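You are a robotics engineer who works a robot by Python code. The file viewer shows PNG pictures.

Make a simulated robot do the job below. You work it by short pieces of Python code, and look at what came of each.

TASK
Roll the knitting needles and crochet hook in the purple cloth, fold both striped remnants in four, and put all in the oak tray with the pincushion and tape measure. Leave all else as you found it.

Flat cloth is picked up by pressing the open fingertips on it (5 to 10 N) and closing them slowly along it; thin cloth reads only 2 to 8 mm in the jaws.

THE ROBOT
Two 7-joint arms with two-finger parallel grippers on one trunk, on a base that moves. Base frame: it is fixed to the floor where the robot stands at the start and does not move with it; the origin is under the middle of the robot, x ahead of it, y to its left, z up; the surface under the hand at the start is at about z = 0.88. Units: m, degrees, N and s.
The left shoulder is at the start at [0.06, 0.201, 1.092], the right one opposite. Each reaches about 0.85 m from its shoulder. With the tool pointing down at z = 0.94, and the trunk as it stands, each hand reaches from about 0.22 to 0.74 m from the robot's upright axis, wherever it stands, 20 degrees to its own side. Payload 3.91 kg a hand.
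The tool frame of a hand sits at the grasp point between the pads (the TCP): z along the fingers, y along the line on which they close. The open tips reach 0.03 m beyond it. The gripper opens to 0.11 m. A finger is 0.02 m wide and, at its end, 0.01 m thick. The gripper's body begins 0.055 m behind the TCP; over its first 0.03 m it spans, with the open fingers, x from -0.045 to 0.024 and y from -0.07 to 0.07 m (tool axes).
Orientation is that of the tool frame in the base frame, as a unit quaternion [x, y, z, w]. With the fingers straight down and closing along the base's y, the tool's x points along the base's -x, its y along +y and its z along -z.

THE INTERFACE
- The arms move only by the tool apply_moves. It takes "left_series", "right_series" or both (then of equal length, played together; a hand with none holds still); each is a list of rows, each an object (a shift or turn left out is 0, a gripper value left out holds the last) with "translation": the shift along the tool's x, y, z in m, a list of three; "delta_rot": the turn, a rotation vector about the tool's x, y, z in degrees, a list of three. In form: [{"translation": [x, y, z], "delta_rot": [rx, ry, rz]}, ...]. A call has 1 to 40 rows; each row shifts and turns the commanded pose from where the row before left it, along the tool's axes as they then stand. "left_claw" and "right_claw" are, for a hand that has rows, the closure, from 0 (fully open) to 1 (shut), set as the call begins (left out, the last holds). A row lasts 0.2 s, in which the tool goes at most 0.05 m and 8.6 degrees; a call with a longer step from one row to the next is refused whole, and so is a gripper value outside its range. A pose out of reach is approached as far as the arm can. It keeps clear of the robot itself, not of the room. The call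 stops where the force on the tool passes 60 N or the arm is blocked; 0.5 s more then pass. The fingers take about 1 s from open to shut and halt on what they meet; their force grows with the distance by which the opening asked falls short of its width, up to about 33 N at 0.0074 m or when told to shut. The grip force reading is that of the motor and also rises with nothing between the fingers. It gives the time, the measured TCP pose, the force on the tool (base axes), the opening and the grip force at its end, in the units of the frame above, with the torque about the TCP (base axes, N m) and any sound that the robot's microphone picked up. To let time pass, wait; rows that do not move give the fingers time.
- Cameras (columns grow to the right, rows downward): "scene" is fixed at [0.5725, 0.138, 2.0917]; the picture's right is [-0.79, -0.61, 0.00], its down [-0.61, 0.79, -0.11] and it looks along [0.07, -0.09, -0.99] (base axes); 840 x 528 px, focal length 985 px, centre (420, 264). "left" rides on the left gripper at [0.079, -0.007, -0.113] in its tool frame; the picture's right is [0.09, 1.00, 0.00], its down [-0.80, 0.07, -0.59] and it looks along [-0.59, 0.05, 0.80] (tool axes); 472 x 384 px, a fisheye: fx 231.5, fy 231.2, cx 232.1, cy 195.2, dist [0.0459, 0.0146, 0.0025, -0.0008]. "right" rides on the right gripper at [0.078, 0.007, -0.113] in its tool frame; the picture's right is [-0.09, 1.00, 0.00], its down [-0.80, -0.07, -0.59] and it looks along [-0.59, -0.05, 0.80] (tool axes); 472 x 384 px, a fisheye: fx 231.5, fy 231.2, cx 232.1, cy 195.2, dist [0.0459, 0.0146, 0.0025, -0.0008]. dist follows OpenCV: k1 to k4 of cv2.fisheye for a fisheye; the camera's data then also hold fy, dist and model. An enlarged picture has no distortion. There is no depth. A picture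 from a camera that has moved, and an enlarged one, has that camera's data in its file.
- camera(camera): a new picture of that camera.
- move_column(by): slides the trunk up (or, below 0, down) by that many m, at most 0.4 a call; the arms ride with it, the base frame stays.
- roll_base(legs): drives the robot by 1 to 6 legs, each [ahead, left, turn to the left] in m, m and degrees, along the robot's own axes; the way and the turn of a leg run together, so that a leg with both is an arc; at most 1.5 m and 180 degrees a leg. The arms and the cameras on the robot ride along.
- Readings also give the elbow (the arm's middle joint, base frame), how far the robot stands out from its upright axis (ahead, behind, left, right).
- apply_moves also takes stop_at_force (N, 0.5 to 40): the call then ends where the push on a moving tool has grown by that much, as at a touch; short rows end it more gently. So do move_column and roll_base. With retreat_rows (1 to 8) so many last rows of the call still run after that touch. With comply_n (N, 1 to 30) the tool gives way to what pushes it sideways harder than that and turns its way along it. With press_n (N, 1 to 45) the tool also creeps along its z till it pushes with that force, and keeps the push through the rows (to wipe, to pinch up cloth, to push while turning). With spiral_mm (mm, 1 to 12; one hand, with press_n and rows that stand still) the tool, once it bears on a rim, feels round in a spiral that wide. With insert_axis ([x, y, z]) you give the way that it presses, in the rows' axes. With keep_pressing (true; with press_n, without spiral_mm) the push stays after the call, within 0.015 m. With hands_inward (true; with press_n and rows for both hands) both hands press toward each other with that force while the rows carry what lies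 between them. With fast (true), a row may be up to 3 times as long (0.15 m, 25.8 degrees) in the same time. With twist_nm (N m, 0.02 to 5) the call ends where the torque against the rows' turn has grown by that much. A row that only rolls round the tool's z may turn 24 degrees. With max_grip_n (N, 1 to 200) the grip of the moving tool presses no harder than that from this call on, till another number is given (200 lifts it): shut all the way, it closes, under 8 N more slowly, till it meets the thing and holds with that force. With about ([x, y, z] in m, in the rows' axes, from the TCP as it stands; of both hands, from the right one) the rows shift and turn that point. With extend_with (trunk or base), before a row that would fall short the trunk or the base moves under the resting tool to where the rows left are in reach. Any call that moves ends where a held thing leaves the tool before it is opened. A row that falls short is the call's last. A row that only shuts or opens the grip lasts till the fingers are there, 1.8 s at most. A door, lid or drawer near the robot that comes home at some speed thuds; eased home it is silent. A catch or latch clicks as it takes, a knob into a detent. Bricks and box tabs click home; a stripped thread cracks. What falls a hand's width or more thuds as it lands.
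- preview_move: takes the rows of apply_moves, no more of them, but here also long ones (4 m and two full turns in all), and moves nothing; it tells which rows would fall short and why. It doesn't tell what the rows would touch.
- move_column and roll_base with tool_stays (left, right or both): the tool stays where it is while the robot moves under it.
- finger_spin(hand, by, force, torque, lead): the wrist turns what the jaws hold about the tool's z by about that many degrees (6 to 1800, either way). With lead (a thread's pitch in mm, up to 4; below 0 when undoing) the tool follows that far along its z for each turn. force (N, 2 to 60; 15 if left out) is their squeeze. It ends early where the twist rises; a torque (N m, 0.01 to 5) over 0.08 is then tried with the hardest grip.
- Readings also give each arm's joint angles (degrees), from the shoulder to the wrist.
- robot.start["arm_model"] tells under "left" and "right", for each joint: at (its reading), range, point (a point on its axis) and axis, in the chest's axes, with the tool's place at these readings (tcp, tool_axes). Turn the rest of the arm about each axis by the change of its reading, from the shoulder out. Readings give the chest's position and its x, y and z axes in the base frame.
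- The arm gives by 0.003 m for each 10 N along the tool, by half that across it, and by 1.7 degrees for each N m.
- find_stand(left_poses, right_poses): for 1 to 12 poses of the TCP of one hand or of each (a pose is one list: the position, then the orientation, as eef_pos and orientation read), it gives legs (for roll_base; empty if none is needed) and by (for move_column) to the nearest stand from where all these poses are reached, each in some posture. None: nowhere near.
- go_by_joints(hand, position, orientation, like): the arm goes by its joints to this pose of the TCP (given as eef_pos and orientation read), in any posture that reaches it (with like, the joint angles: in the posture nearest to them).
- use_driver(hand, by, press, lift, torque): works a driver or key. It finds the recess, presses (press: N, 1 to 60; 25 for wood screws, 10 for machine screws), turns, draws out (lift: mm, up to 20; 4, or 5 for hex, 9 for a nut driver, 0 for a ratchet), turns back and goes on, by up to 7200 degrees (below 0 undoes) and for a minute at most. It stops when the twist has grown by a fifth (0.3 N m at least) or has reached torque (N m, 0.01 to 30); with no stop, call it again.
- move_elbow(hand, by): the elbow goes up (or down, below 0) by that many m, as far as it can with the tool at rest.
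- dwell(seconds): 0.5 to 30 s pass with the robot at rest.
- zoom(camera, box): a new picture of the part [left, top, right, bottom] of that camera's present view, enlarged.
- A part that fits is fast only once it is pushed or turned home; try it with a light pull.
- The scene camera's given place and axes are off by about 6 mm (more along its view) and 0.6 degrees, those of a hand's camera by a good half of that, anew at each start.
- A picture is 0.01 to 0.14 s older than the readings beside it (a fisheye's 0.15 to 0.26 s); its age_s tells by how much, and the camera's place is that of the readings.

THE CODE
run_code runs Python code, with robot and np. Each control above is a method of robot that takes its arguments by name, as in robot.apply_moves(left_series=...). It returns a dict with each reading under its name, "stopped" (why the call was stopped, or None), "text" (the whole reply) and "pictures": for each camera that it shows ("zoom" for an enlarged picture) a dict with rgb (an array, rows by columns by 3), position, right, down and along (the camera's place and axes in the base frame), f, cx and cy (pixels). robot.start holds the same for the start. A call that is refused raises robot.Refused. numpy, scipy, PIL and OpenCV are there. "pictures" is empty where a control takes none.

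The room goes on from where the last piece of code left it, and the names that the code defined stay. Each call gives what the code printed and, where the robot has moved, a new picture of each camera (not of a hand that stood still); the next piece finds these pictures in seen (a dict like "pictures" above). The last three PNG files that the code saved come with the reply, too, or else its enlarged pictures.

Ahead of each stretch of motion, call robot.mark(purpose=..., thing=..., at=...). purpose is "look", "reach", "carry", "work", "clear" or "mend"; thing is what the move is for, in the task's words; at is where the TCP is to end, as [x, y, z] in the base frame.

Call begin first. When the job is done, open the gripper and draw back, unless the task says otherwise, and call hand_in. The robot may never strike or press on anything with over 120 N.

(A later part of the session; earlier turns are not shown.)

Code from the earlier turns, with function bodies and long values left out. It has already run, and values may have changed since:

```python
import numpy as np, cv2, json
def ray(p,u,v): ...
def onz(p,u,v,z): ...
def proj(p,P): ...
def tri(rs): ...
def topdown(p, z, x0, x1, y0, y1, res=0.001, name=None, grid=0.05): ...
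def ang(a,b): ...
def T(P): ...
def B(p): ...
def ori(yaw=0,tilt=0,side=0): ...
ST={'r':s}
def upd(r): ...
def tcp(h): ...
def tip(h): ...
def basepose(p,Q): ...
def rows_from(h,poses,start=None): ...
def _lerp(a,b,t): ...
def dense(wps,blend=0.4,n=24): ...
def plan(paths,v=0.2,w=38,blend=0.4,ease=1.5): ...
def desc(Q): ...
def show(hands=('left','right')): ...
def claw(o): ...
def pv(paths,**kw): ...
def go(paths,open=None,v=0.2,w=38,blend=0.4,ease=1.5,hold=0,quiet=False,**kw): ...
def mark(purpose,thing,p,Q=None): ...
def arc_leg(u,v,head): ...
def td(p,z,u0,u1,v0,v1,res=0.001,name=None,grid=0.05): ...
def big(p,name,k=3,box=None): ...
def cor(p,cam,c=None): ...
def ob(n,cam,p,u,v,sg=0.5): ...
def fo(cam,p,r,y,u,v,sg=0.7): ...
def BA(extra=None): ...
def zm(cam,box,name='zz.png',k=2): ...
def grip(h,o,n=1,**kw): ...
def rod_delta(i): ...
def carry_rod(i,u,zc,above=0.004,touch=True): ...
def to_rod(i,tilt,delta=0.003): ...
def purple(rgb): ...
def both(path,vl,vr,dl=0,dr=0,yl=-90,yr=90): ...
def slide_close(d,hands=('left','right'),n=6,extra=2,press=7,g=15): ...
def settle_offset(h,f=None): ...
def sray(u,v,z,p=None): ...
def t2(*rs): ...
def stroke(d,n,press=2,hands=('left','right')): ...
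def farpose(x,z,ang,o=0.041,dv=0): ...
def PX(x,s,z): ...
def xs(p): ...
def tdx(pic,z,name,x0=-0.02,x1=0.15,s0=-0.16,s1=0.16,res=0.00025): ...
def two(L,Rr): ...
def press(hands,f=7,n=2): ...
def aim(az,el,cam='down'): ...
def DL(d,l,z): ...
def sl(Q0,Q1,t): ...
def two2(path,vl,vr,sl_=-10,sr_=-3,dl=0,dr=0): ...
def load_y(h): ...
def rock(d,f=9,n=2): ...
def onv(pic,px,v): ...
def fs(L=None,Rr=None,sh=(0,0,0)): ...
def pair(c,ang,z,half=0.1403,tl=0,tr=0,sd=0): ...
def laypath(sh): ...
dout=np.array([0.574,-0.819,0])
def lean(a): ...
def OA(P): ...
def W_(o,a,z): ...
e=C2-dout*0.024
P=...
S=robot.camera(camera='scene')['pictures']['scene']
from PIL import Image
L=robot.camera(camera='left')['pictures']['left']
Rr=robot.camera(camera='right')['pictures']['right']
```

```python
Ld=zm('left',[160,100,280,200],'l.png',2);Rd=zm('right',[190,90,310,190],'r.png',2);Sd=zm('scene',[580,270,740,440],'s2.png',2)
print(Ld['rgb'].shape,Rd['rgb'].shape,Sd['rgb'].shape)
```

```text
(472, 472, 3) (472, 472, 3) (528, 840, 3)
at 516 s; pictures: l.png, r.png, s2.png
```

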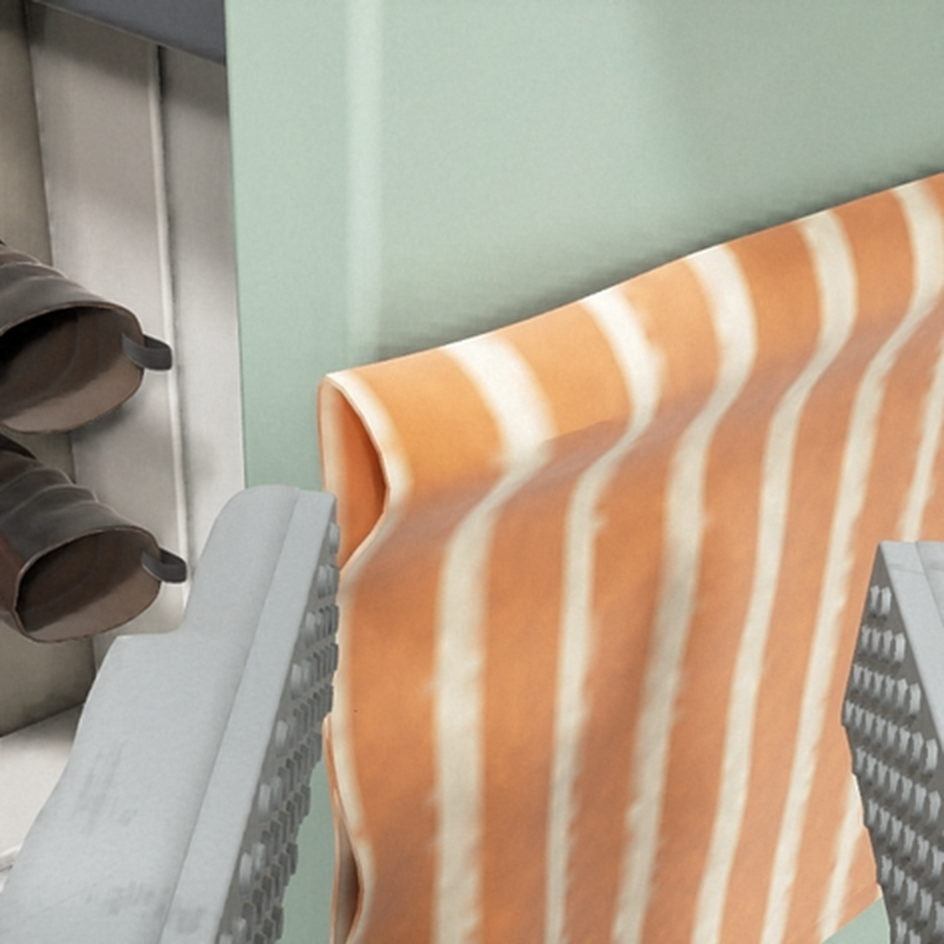

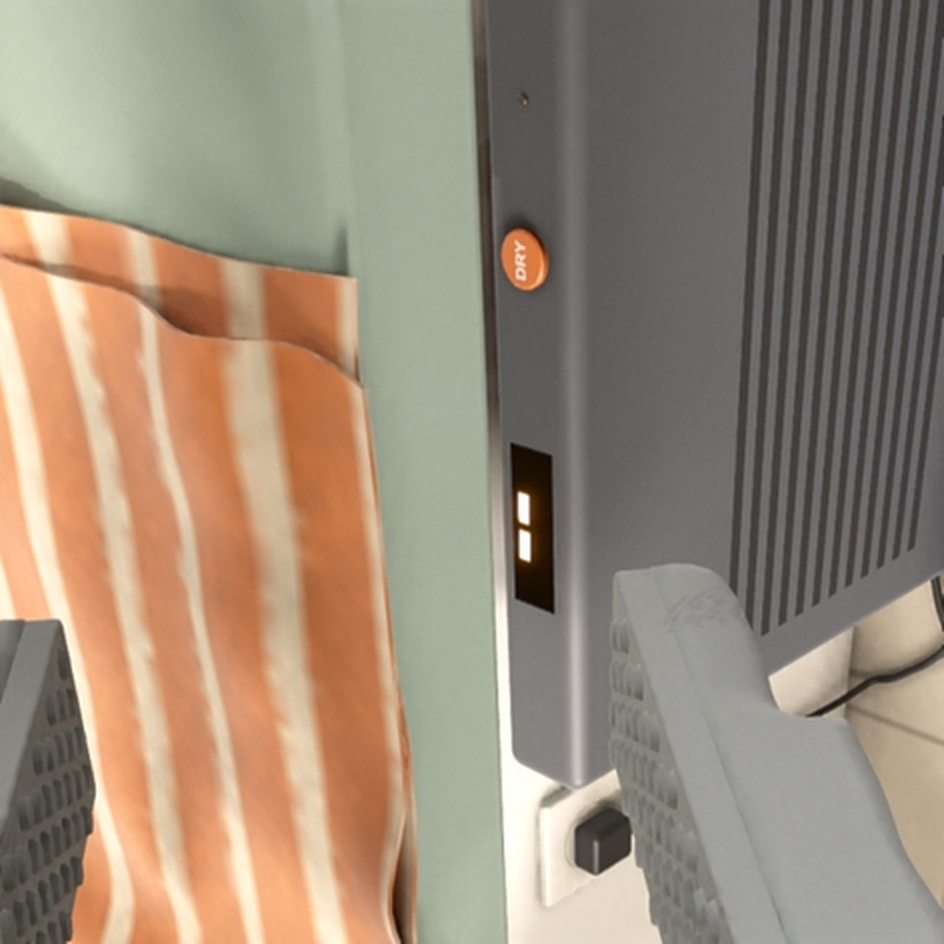

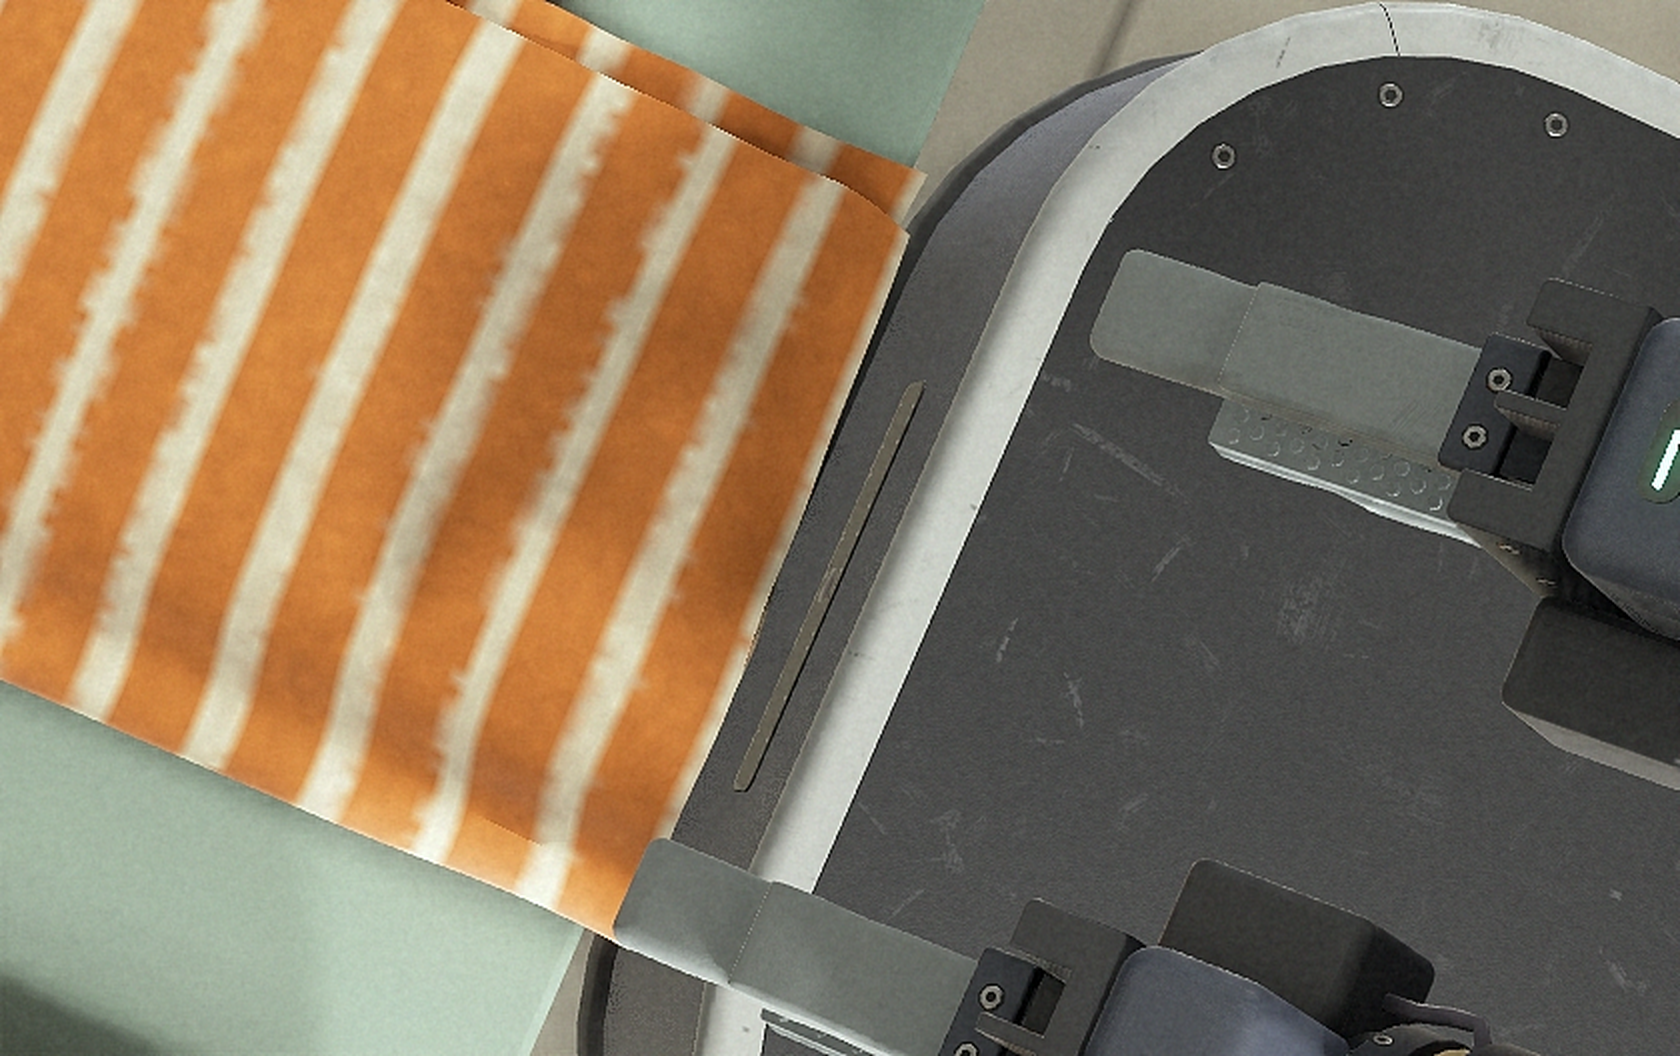

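```python
def upper(pu,Q,o):
    "tip-centre for which the upper finger's inner tip edge is at pu"
    y=Q.apply([0,1,0]); y=y if y[2]>0 else -y
    return np.array(pu,float)-y*o/2
QL=ori(-90,48);QR=ori(90,48)
a=upper([0.378,-0.051,0.897],QL,0.05);b=upper([0.378,-0.051,0.882],QL,0.05);c=upper([0.354,-0.040,0.882],QL,0.05)
print(a,b,c)
pv({'left':[(a,QL),(b,QL),(c,QL)]},v=0.05)
print(ST['r']['robot x, y, heading'],[k for k in ST['r'].keys()])
print(ST['r']['text'])
```

```text
[ 0.3613 -0.051   0.8784] [ 0.3613 -0.051   0.8634] [ 0.3373 -0.04    0.8634]
rows 11 every row is in reach
[0.0015, -0.205, 12.7] ['stopped', 'text', 'time_s', 'left_eef_pos', 'left_orientation', 'left_ft_force', 'left_wrist_torque', 'left_opening', 'left_gripper_force', 'left_joint angles', 'left_elbow', 'left hand out of reach, approached as far as the arm can', 'right_eef_pos', 'right_orientation', 'right_ft_force', 'right_wrist_torque', 'right_opening', 'right_gripper_force', 'right_joint angles', 'right_elbow', "left joints allow a turn about the tool's z of", 'trunk travel left (down, up)', 'robot x, y, heading', 'stands out', 'chest position', 'chest axes', 'stops so far', 'pictures']
time_s: 516.1
left_eef_pos: [0.3219, 0.0223, 0.949]
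left_orientation: [0.578, 0.711, 0.314, 0.247]
left_ft_force: [0.1, -0.1, -0.2]
left_wrist_torque: [0.01, 0.0, 0.01]
left_opening: 0.0499
left_gripper_force: 0.1
left_joint angles: [-66.3, 48.3, -54.2, 151.5, 1.7, -40.1, -65.3]
left_elbow: [0.143, -0.108, 1.384]
left hand out of reach, approached as far as the arm can: row 15 (row 15: joint 4 at its end (1 is at the shoulder); short by 0.008 m and 1.0 degrees)
right_eef_pos: [0.3154, -0.1195, 0.9443]
right_orientation: [0.707, -0.568, 0.261, -0.33]
right_ft_force: [0.3, -0.6, -0.1]
right_wrist_torque: [0.06, 0.03, 0.09]
right_opening: 0.0502
right_gripper_force: 0.1
right_joint angles: [-80.1, 51.7, -20.4, 137.0, -108.0, 38.5, 79.1]
right_elbow: [0.108, -0.207, 1.38]
left joints allow a turn about the tool's z of: [0.0, -360.0]
trunk travel left (down, up): [-0.538, 0.052]
robot x, y, heading: [0.0015, -0.205, 12.7]
stands out: [0.41, 0.29, 0.29, 0.29]
chest position: [0.0, -0.2022, 1.0936]
chest axes: [[0.9761, 0.2173, -0.0009], [-0.2173, 0.9761, -0.0003], [0.0008, 0.0005, 1.0]]
stops so far: 1, the hardest at 80 N
at 516 s; pictures: scene
```

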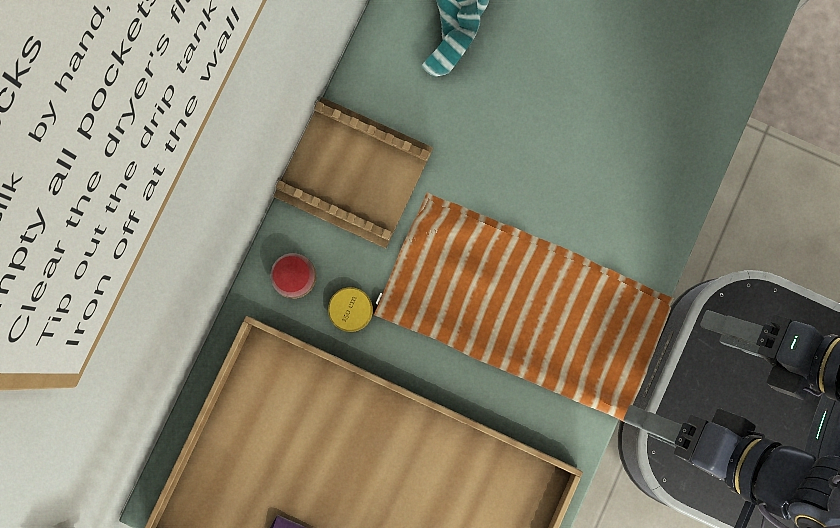

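```python
b=upper([0.378,-0.051,0.879],QL,0.05)
mark('reach','orange striped remnant',b,QL)
a=upper([0.378,-0.051,0.893],QL,0.05)
r=go({'left':[(a,QL)]},v=0.12,quiet=True)
r=go({'left':[(b,QL)]},v=0.015,stop_at_force=2.5,hold=2)
Ld=zm('left',[160,100,320,220],'l.png',2)
```

```text
left tip [ 0.3612 -0.0514  0.8628] z[ 0.743 -0.004 -0.669] x[ 0.001  1.    -0.005] open 0.0499 grip 0.5 F [-0.  -0.1  0.5] elb [ 0.21 -0.17  1.31] j [-50.2, 65.4, -40.7, 145.7, 6.1, -56.5, -62.2]
t 519.2 stopped: stopped in row 7 (left hand): the force on the tool changed by as much as was asked; the commanded pose now lies on the row's line, as far along as the tool got
at 519 s; pictures: scene, left, l.png
```

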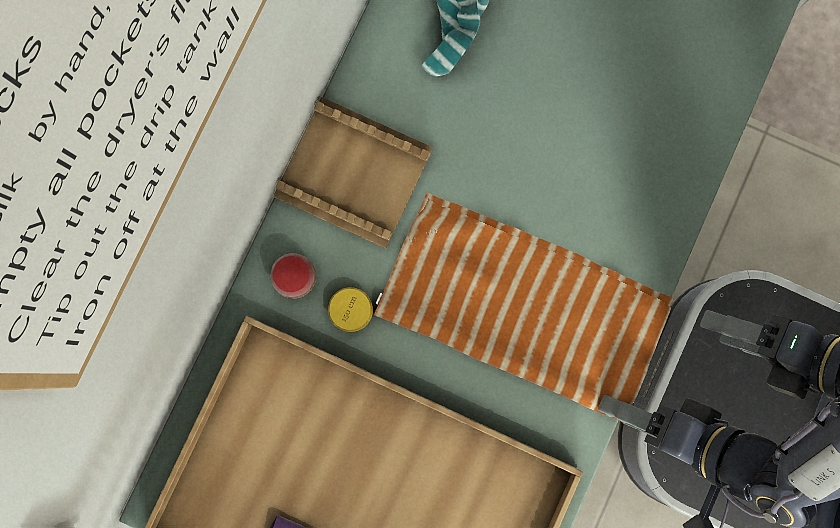

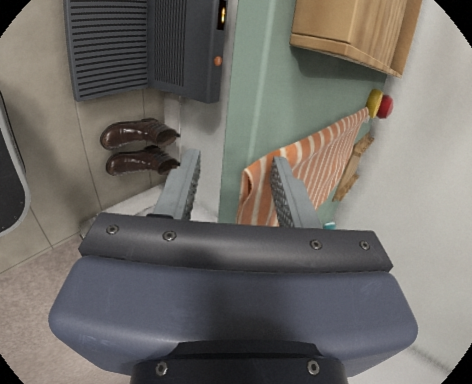

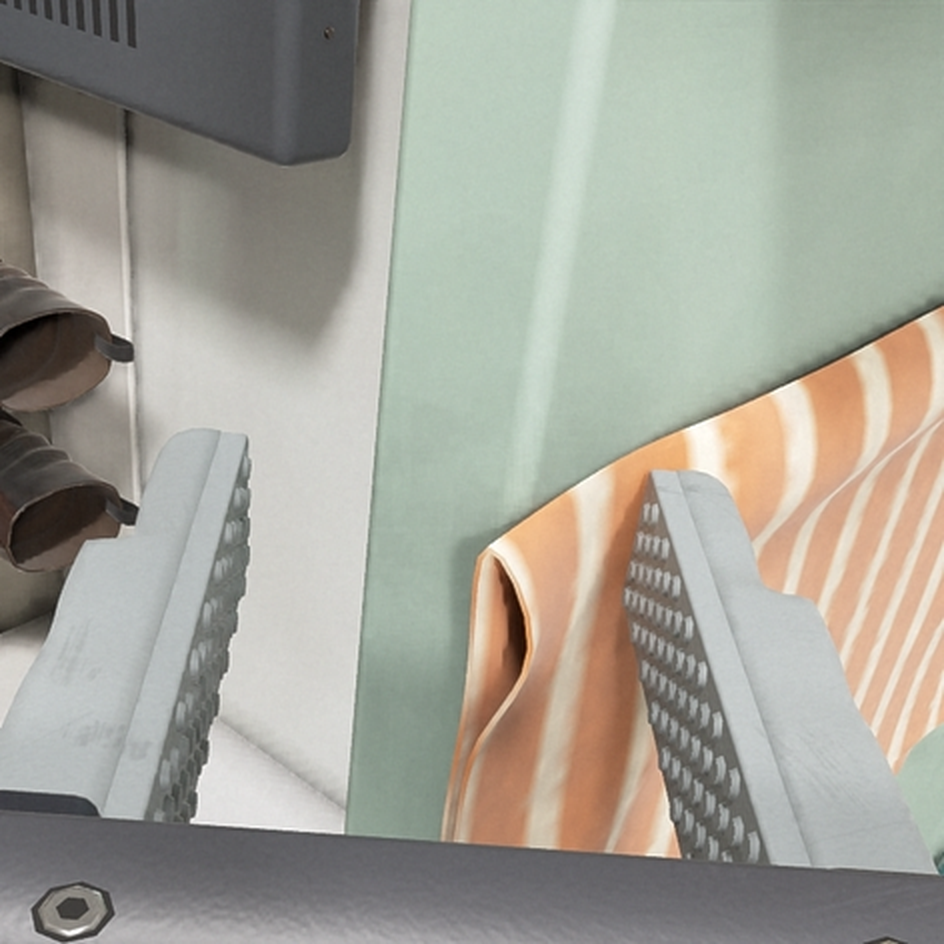

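```python
p=tip('left')[0]
c=p+[-0.021,0.009,-0.0009]
mark('work','orange striped remnant',c,QL)
r=go({'left':[(p+[-0.002,0.001,-0.0009],QL),(c,QL)]},v=0.025,hold=2)
Ld=zm('left',[160,100,320,220],'l.png',2);Rd=zm('right',[190,90,310,190],'r.png',2)
```

```text
left tip [ 0.3408 -0.0425  0.8626] z[ 0.744 -0.005 -0.668] x[-0.     1.    -0.007] open 0.0502 grip 0.9 F [ 0.7 -0.4  2.4] elb [ 0.22 -0.17  1.3 ] j [-48.9, 67.3, -40.0, 149.4, 6.0, -62.6, -61.3]
t 520.9 stopped: None
at 521 s; pictures: scene, left, l.png, r.png
```

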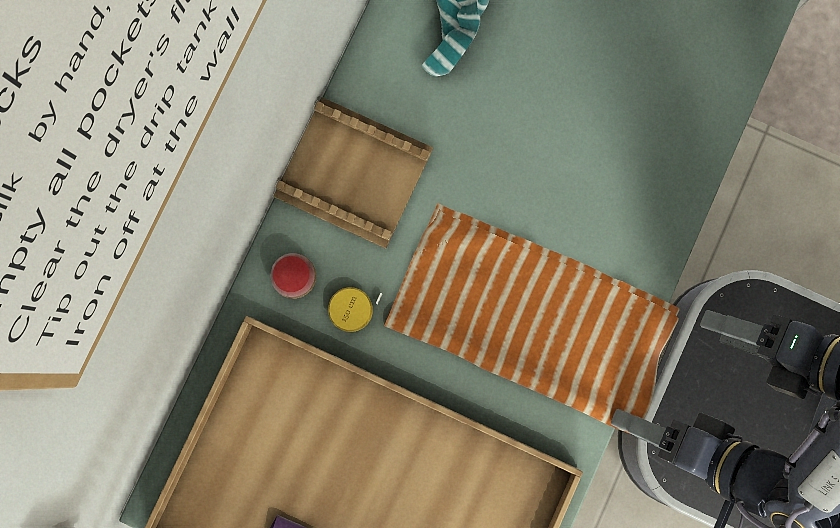

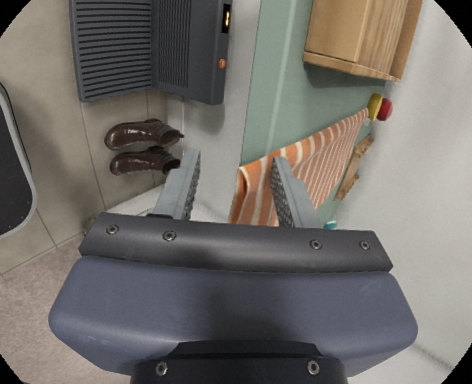

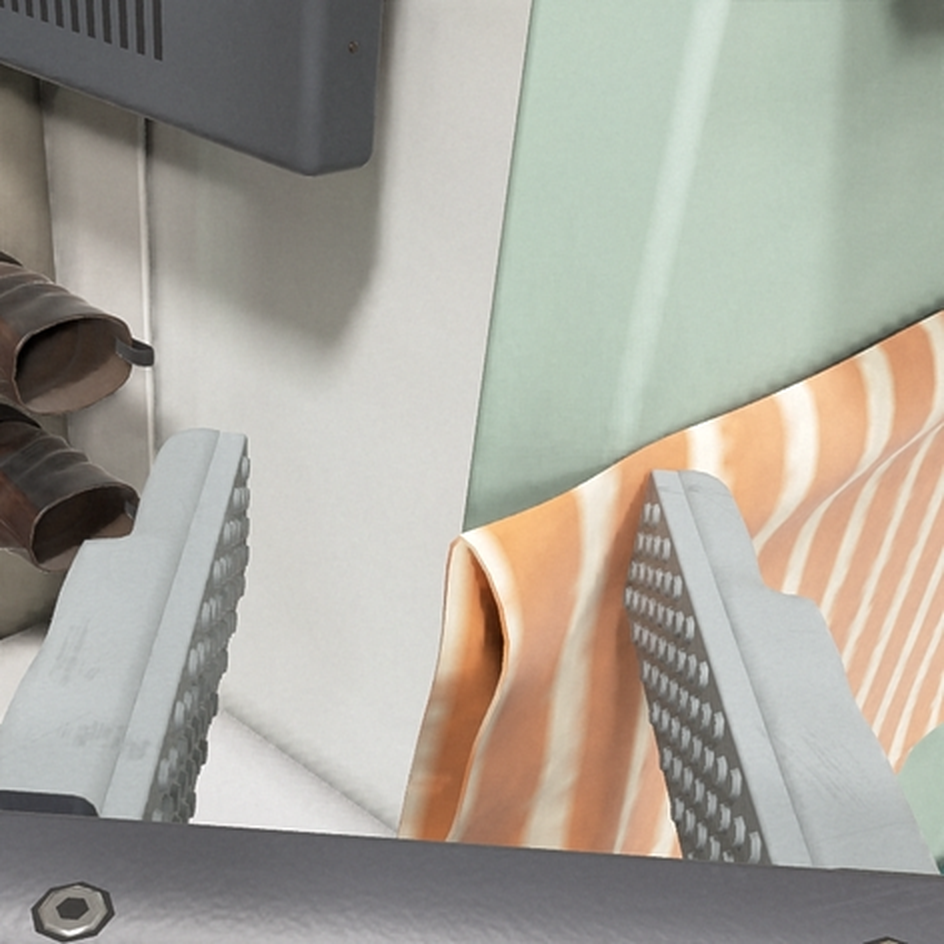

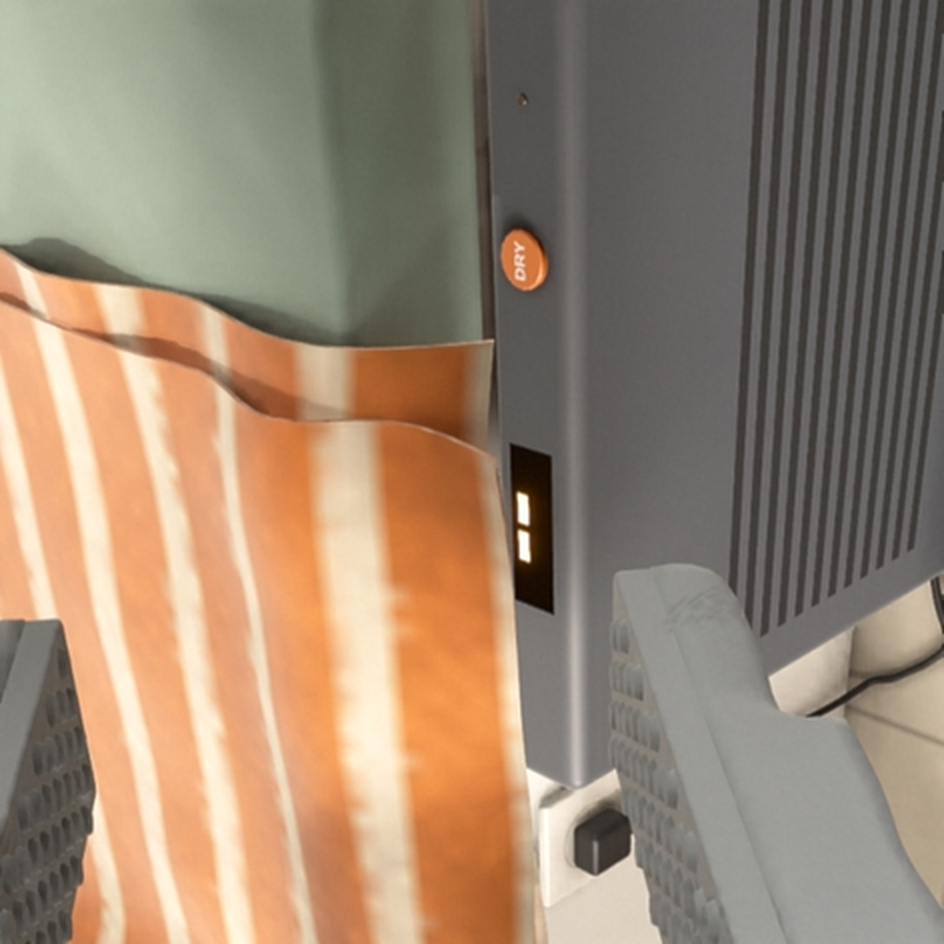

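```python
S=robot.camera(camera='scene')['pictures']['scene']
Sd=zm('scene',[590,280,720,440],'s2.png',1)
td(cor(Sd,'scene'),0.880,0.30,0.42,-0.22,-0.01,0.0002,'td.png',grid=0.02)
for px in [(493,341),(497,458),(300,345),(310,420)]:
    print(px,T(onz(cor(Rd,'right'),px[0]/2,px[1]/2,0.879)))
```

```text
(493, 341) [ 0.3302 -0.1999  0.879 ]
(497, 458) [ 0.3302 -0.186   0.879 ]
(300, 345) [ 0.3657 -0.1926  0.879 ]
(310, 420) [ 0.3652 -0.1826  0.879 ]
at 521 s; pictures: s2.png, td.png
```

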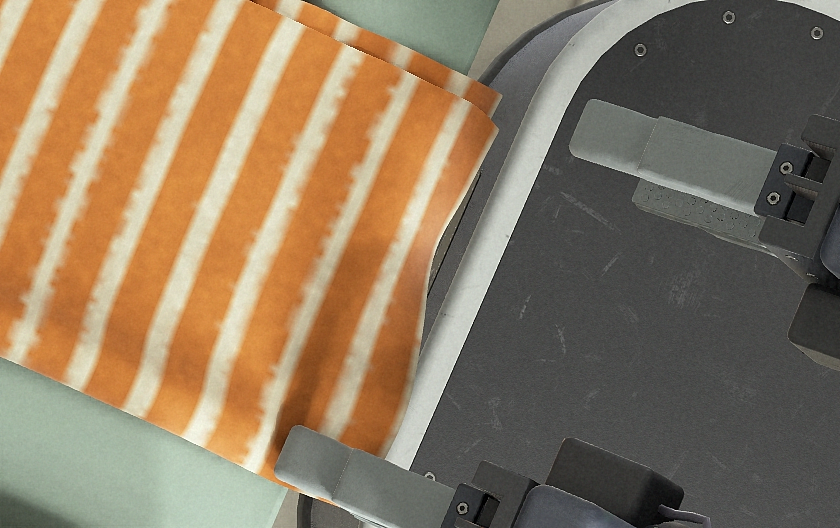

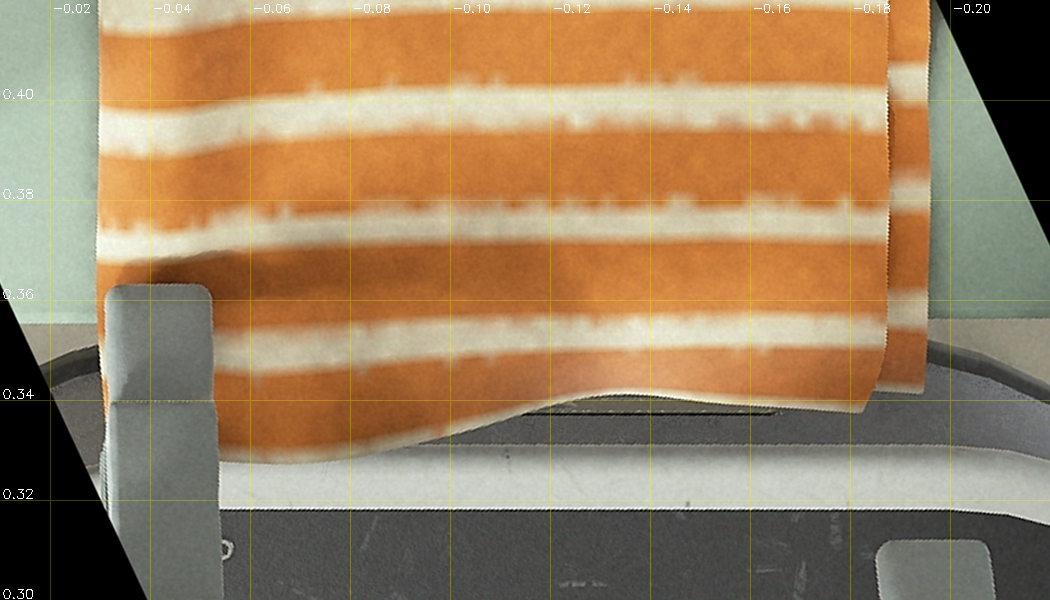

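```python
print(t2(ray(cor(Rd,'right'),493/2,341/2),ray(cor(Sd,'scene'),502,94)),t2(ray(cor(Rd,'right'),497/2,458/2),ray(cor(Sd,'scene'),499,130)))
def lower(pl,Q,o):
    y=Q.apply([0,1,0]); y=y if y[2]>0 else -y
    return np.array(pl,float)+y*o/2
vr=-0.176;vl=-0.0425
P1={'right':[(lower([0.320,vr,0.856],QR,0.05),QR),(lower([0.345,vr,0.854],QR,0.05),QR)],'left':[([0.345,vl,0.873],QL),([0.351,vl,0.882],QL)]}
pv(P1,v=0.08)
mark('reach','orange striped remnant',lower([0.348,vr,0.878],QR,0.03),QR)
r=go(P1,v=0.08)
P2={'right':[(lower([0.348,vr,0.878],QR,0.03),QR)],'left':[([0.356,vl,0.888],QL)]}
r=go(P2,v=0.03,open={'left':0.03,'right':0.03},hold=1,max_grip_n=30)
Ld=zm('left',[170,110,300,220],'l.png',2);Rd=zm('right',[170,110,300,220],'r.png',2)
```

```text
(array([ 0.3396, -0.196 ,  0.87  ]), [0.0006, 0.0006]) (array([ 0.3361, -0.1829,  0.8734]), [0.0003, 0.0003])
rows 7 every row is in reach
right tip [ 0.3618 -0.1763  0.8724] z[ 0.745 -0.006 -0.667] x[-0.005 -1.     0.004] open 0.0502 grip 0.1 F [ 0.  -0.3  0.4] elb [ 0.13 -0.19  1.34] j [-68.3, 62.8, -21.0, 127.4, -121.4, 37.4, 85.2]
left tip [ 0.3501 -0.0423  0.8811] z[ 0.742 -0.001 -0.67 ] x[ 0.     1.    -0.001] open 0.0499 grip 0.0 F [-0.1 -0.1 -0.6] elb [ 0.21 -0.12  1.34] j [-44.5, 55.9, -36.2, 149.1, 8.7, -56.6, -73.7]
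t 523.2 stopped: None
right tip [ 0.3576 -0.1761  0.8889] z[ 0.741  0.008 -0.672] x[ 0.006 -1.    -0.006] open 0.0302 grip 0.0 F [ 0.1 -0.3  0.1] elb [ 0.12 -0.2   1.35] j [-69.4, 59.0, -21.6, 128.8, -119.9, 35.9, 82.4]
left tip [ 0.3565 -0.0425  0.8879] z[ 0.742  0.005 -0.671] x[-0.     1.     0.007] open 0.0299 grip 0.0 F [-0.  -0.1 -0.4] elb [ 0.2  -0.11  1.35] j [-45.8, 53.7, -37.4, 148.4, 8.7, -53.5, -74.9]
t 524.6 stopped: None
at 525 s; pictures: scene, right, left, l.png, r.png
```

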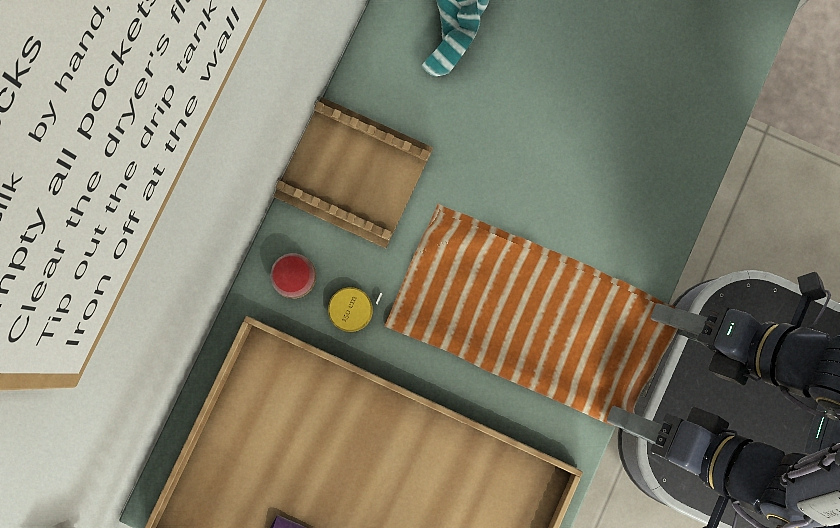

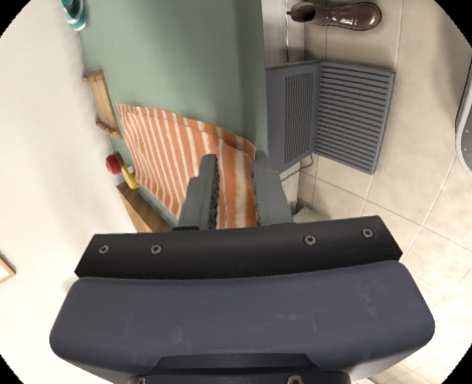

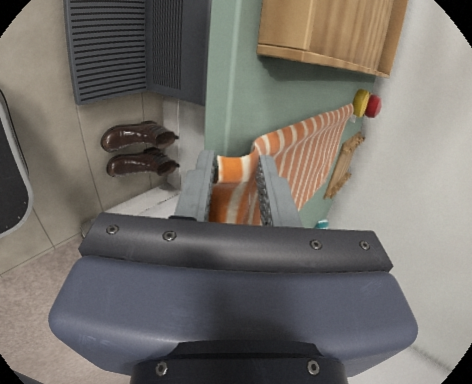

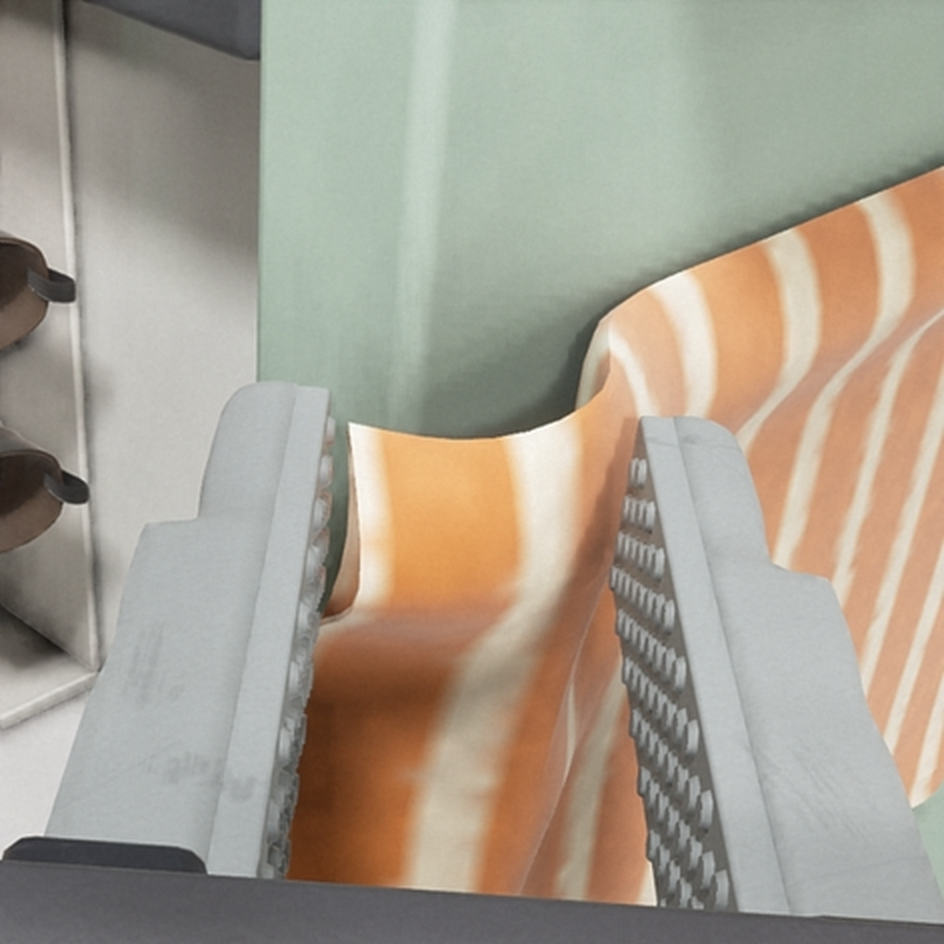

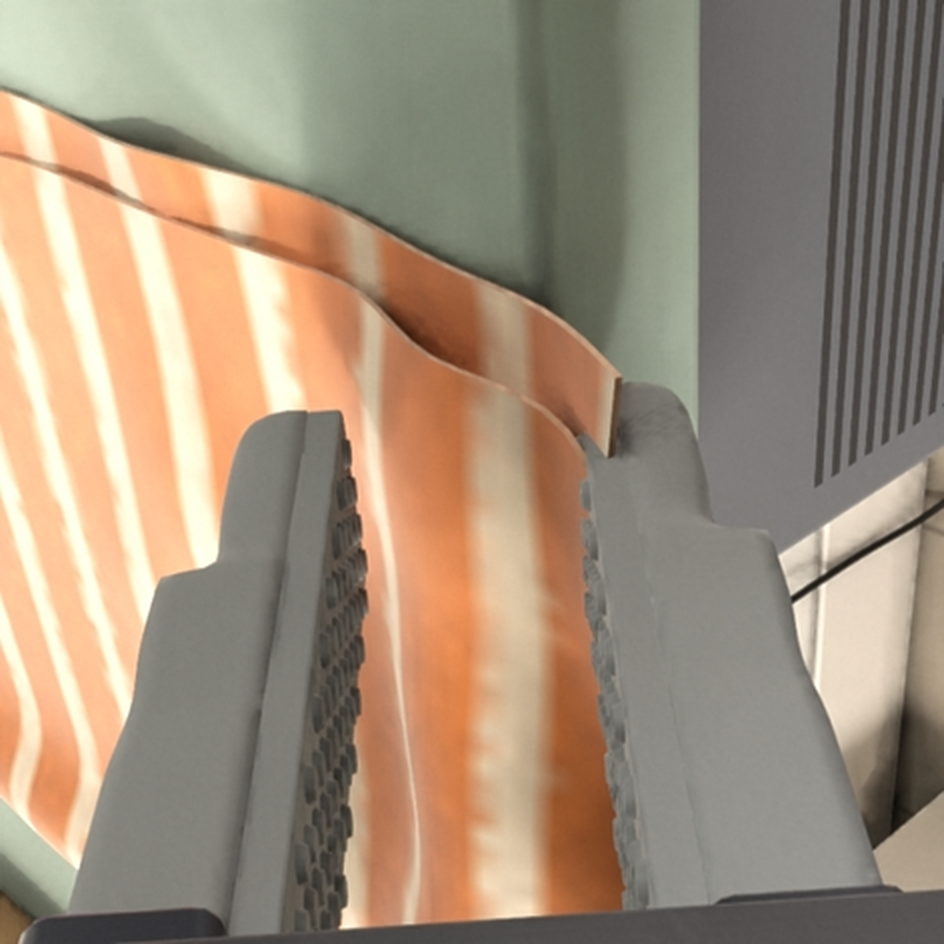

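```python
def intool(h,pic,px,axis,val):
    o,d=ray(cor(pic,h),px[0]/2,px[1]/2);o=T(o);d=T(d);p,Q=tip(h)
    o=Q.inv().apply(o-p);d=Q.inv().apply(d);s=(val-o[axis])/d[axis];return np.round(o+s*d,4)
print('left tip corner',intool('left',Ld,(333,390),0,0.010),intool('left',Ld,(640,418),0,0.010))
for px in [(350,424),(358,600),(325,620),(500,438),(580,410)]:
    print(px,[intool('left',Ld,px,0,x) for x in (0.010,0.0,-0.01)])
print('right tip corner',intool('right',Rd,(342,411),0,0.010))
for px in [(620,378),(612,455),(578,435),(583,480),(590,560)]:
    print(px,[intool('right',Rd,px,0,x) for x in (0.02,0.010,0.0,-0.01)])
Sd=zm('scene',[600,290,700,430],'s2.png',2)
# right camera sees the left hand?
L=robot.camera(camera='left')['pictures']['left']
```

```text
left tip corner [ 0.01   -0.0148 -0.0021] [ 0.01    0.0159 -0.0024]
(350, 424) [array([ 0.01  , -0.0127, -0.009 ]), array([ 0.    , -0.0132,  0.0105]), array([-0.01  , -0.0136,  0.0299])]
(358, 600) [array([ 0.01  , -0.0105, -0.0392]), array([ 0.    , -0.0106, -0.0241]), array([-0.01  , -0.0108, -0.0089])]
(325, 620) [array([ 0.01  , -0.0129, -0.0425]), array([ 0.    , -0.0134, -0.0278]), array([-0.01  , -0.0139, -0.0131])]
(500, 438) [array([ 0.01  ,  0.0017, -0.0093]), array([0.    , 0.0033, 0.0102]), array([-0.01  ,  0.0049,  0.0296])]
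(580, 410) [array([ 0.01  ,  0.0099, -0.0018]), array([0.    , 0.0127, 0.0187]), array([-0.01  ,  0.0154,  0.0392])]
right tip corner [ 0.01   -0.0119 -0.0035]
(620, 378) [array([ 0.02  ,  0.0132, -0.0219]), array([ 0.01  ,  0.0149, -0.0014]), array([0.    , 0.0166, 0.0191]), array([-0.01  ,  0.0182,  0.0396])]
(612, 455) [array([ 0.02  ,  0.0114, -0.0347]), array([ 0.01  ,  0.0128, -0.0165]), array([0.    , 0.0141, 0.0018]), array([-0.01  ,  0.0155,  0.0201])]
(578, 435) [array([ 0.02  ,  0.0091, -0.0311]), array([ 0.01  ,  0.0101, -0.0122]), array([0.    , 0.011 , 0.0067]), array([-0.01  ,  0.012 ,  0.0256])]
(583, 480) [array([ 0.02  ,  0.009 , -0.0382]), array([ 0.01  ,  0.0099, -0.0205]), array([ 0.    ,  0.0109, -0.0028]), array([-0.01  ,  0.0118,  0.0149])]
(590, 560) [array([ 0.02  ,  0.0087, -0.0492]), array([ 0.01  ,  0.0095, -0.0334]), array([ 0.    ,  0.0104, -0.0176]), array([-0.01  ,  0.0113, -0.0018])]
at 525 s; pictures: s2.png
```

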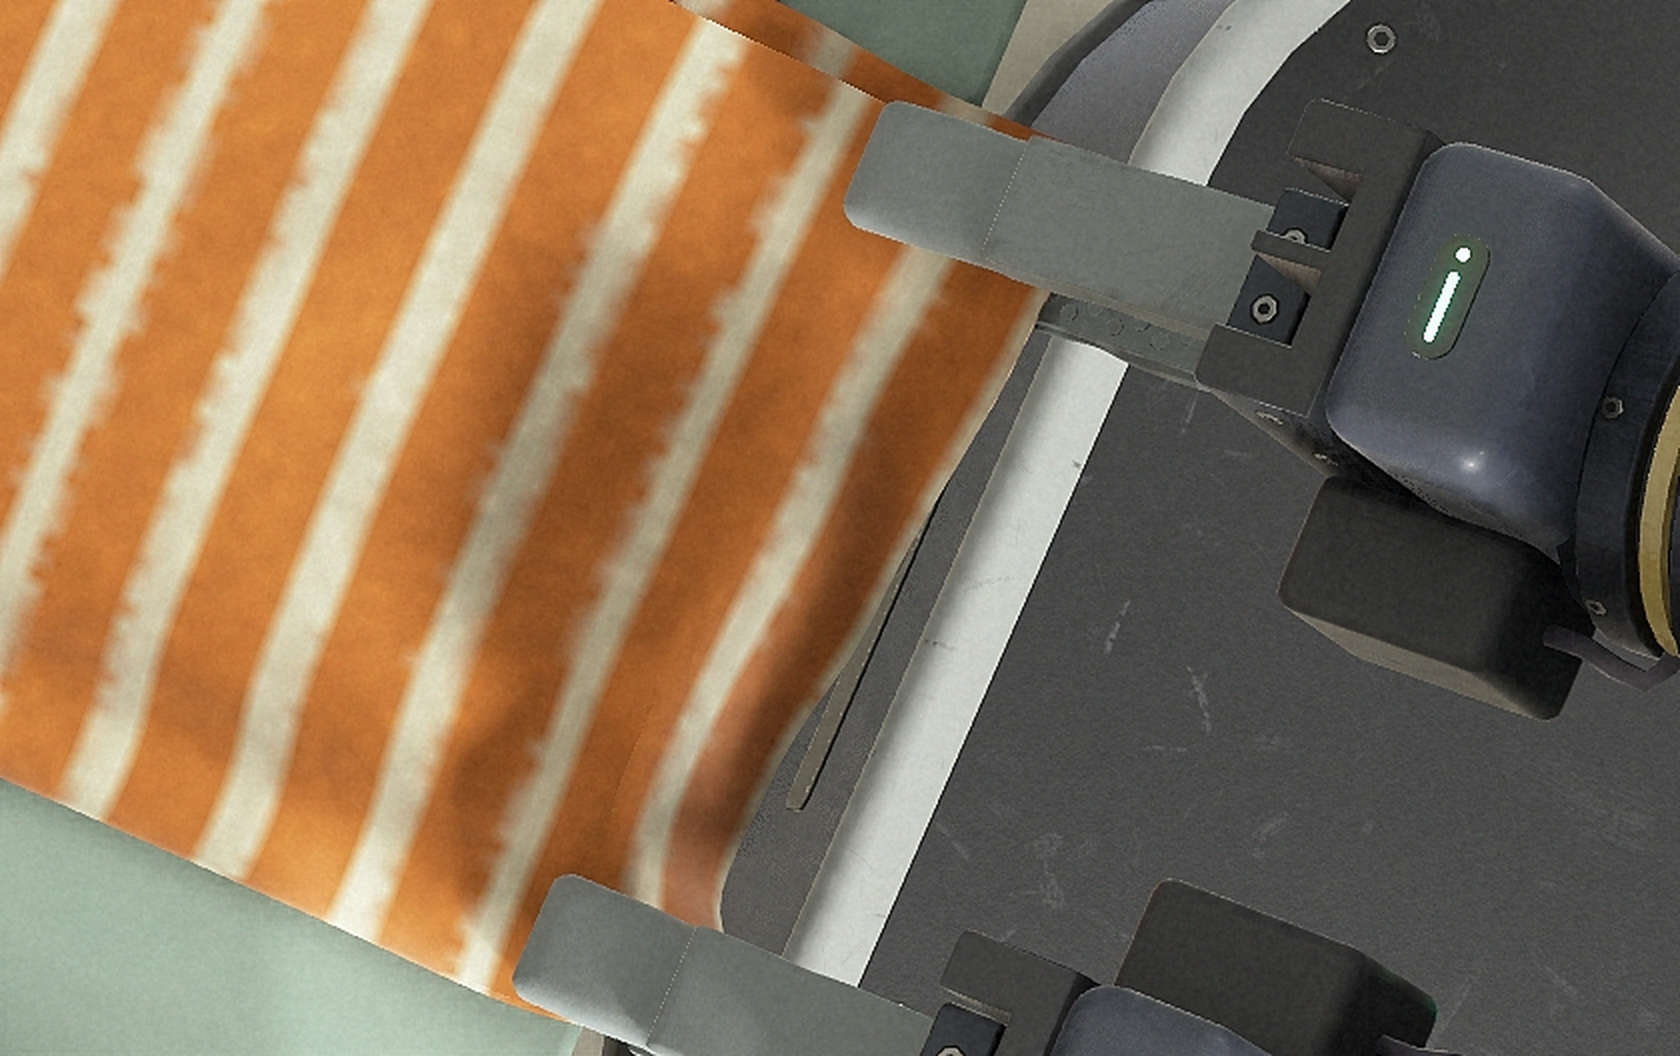

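```python
pl=tip('left')[0];pr=tip('right')[0]
dl=np.array([-0.0085,0,-0.009]);dr=np.array([-0.009,0,-0.009])
mark('work','orange striped remnant',pr+dr,QR)
a={}
for h,d in (('left',dl),('right',dr)):
    t=tip(h)[1].inv().apply(d)/3
    a[h+'_series']=[dict(translation=[float(x) for x in t])]*3+[dict(translation=[0,0,0])]*3;a[h+'_claw']=1.0
r=upd(robot.apply_moves(**a,max_grip_n=12));show()
Ld=zm('left',[170,110,300,220],'l.png',2);Rd=zm('right',[170,110,300,220],'r.png',2);Sd=zm('scene',[600,290,700,430],'s2.png',1)
```

```text
left tip [ 0.3481 -0.0428  0.8792] z[ 0.745  0.003 -0.667] x[0.    1.    0.005] open 0.0142 grip 10.2 F [ 0.2 -0.1  0.6] elb [ 0.22 -0.12  1.34] j [-44.7, 57.0, -35.8, 149.3, 9.4, -57.7, -73.4]
right tip [ 0.3499 -0.1753  0.8831] z[ 0.746  0.005 -0.666] x[ 0.003 -1.    -0.005] open 0.0028 grip 33.1 F [ 0.9 -1.   9. ] elb [ 0.11 -0.2   1.35] j [-70.6, 60.5, -21.1, 129.3, -119.8, 36.9, 84.8]
t 527.0 stopped: None
at 527 s; pictures: scene, right, left, l.png, r.png, s2.png
```

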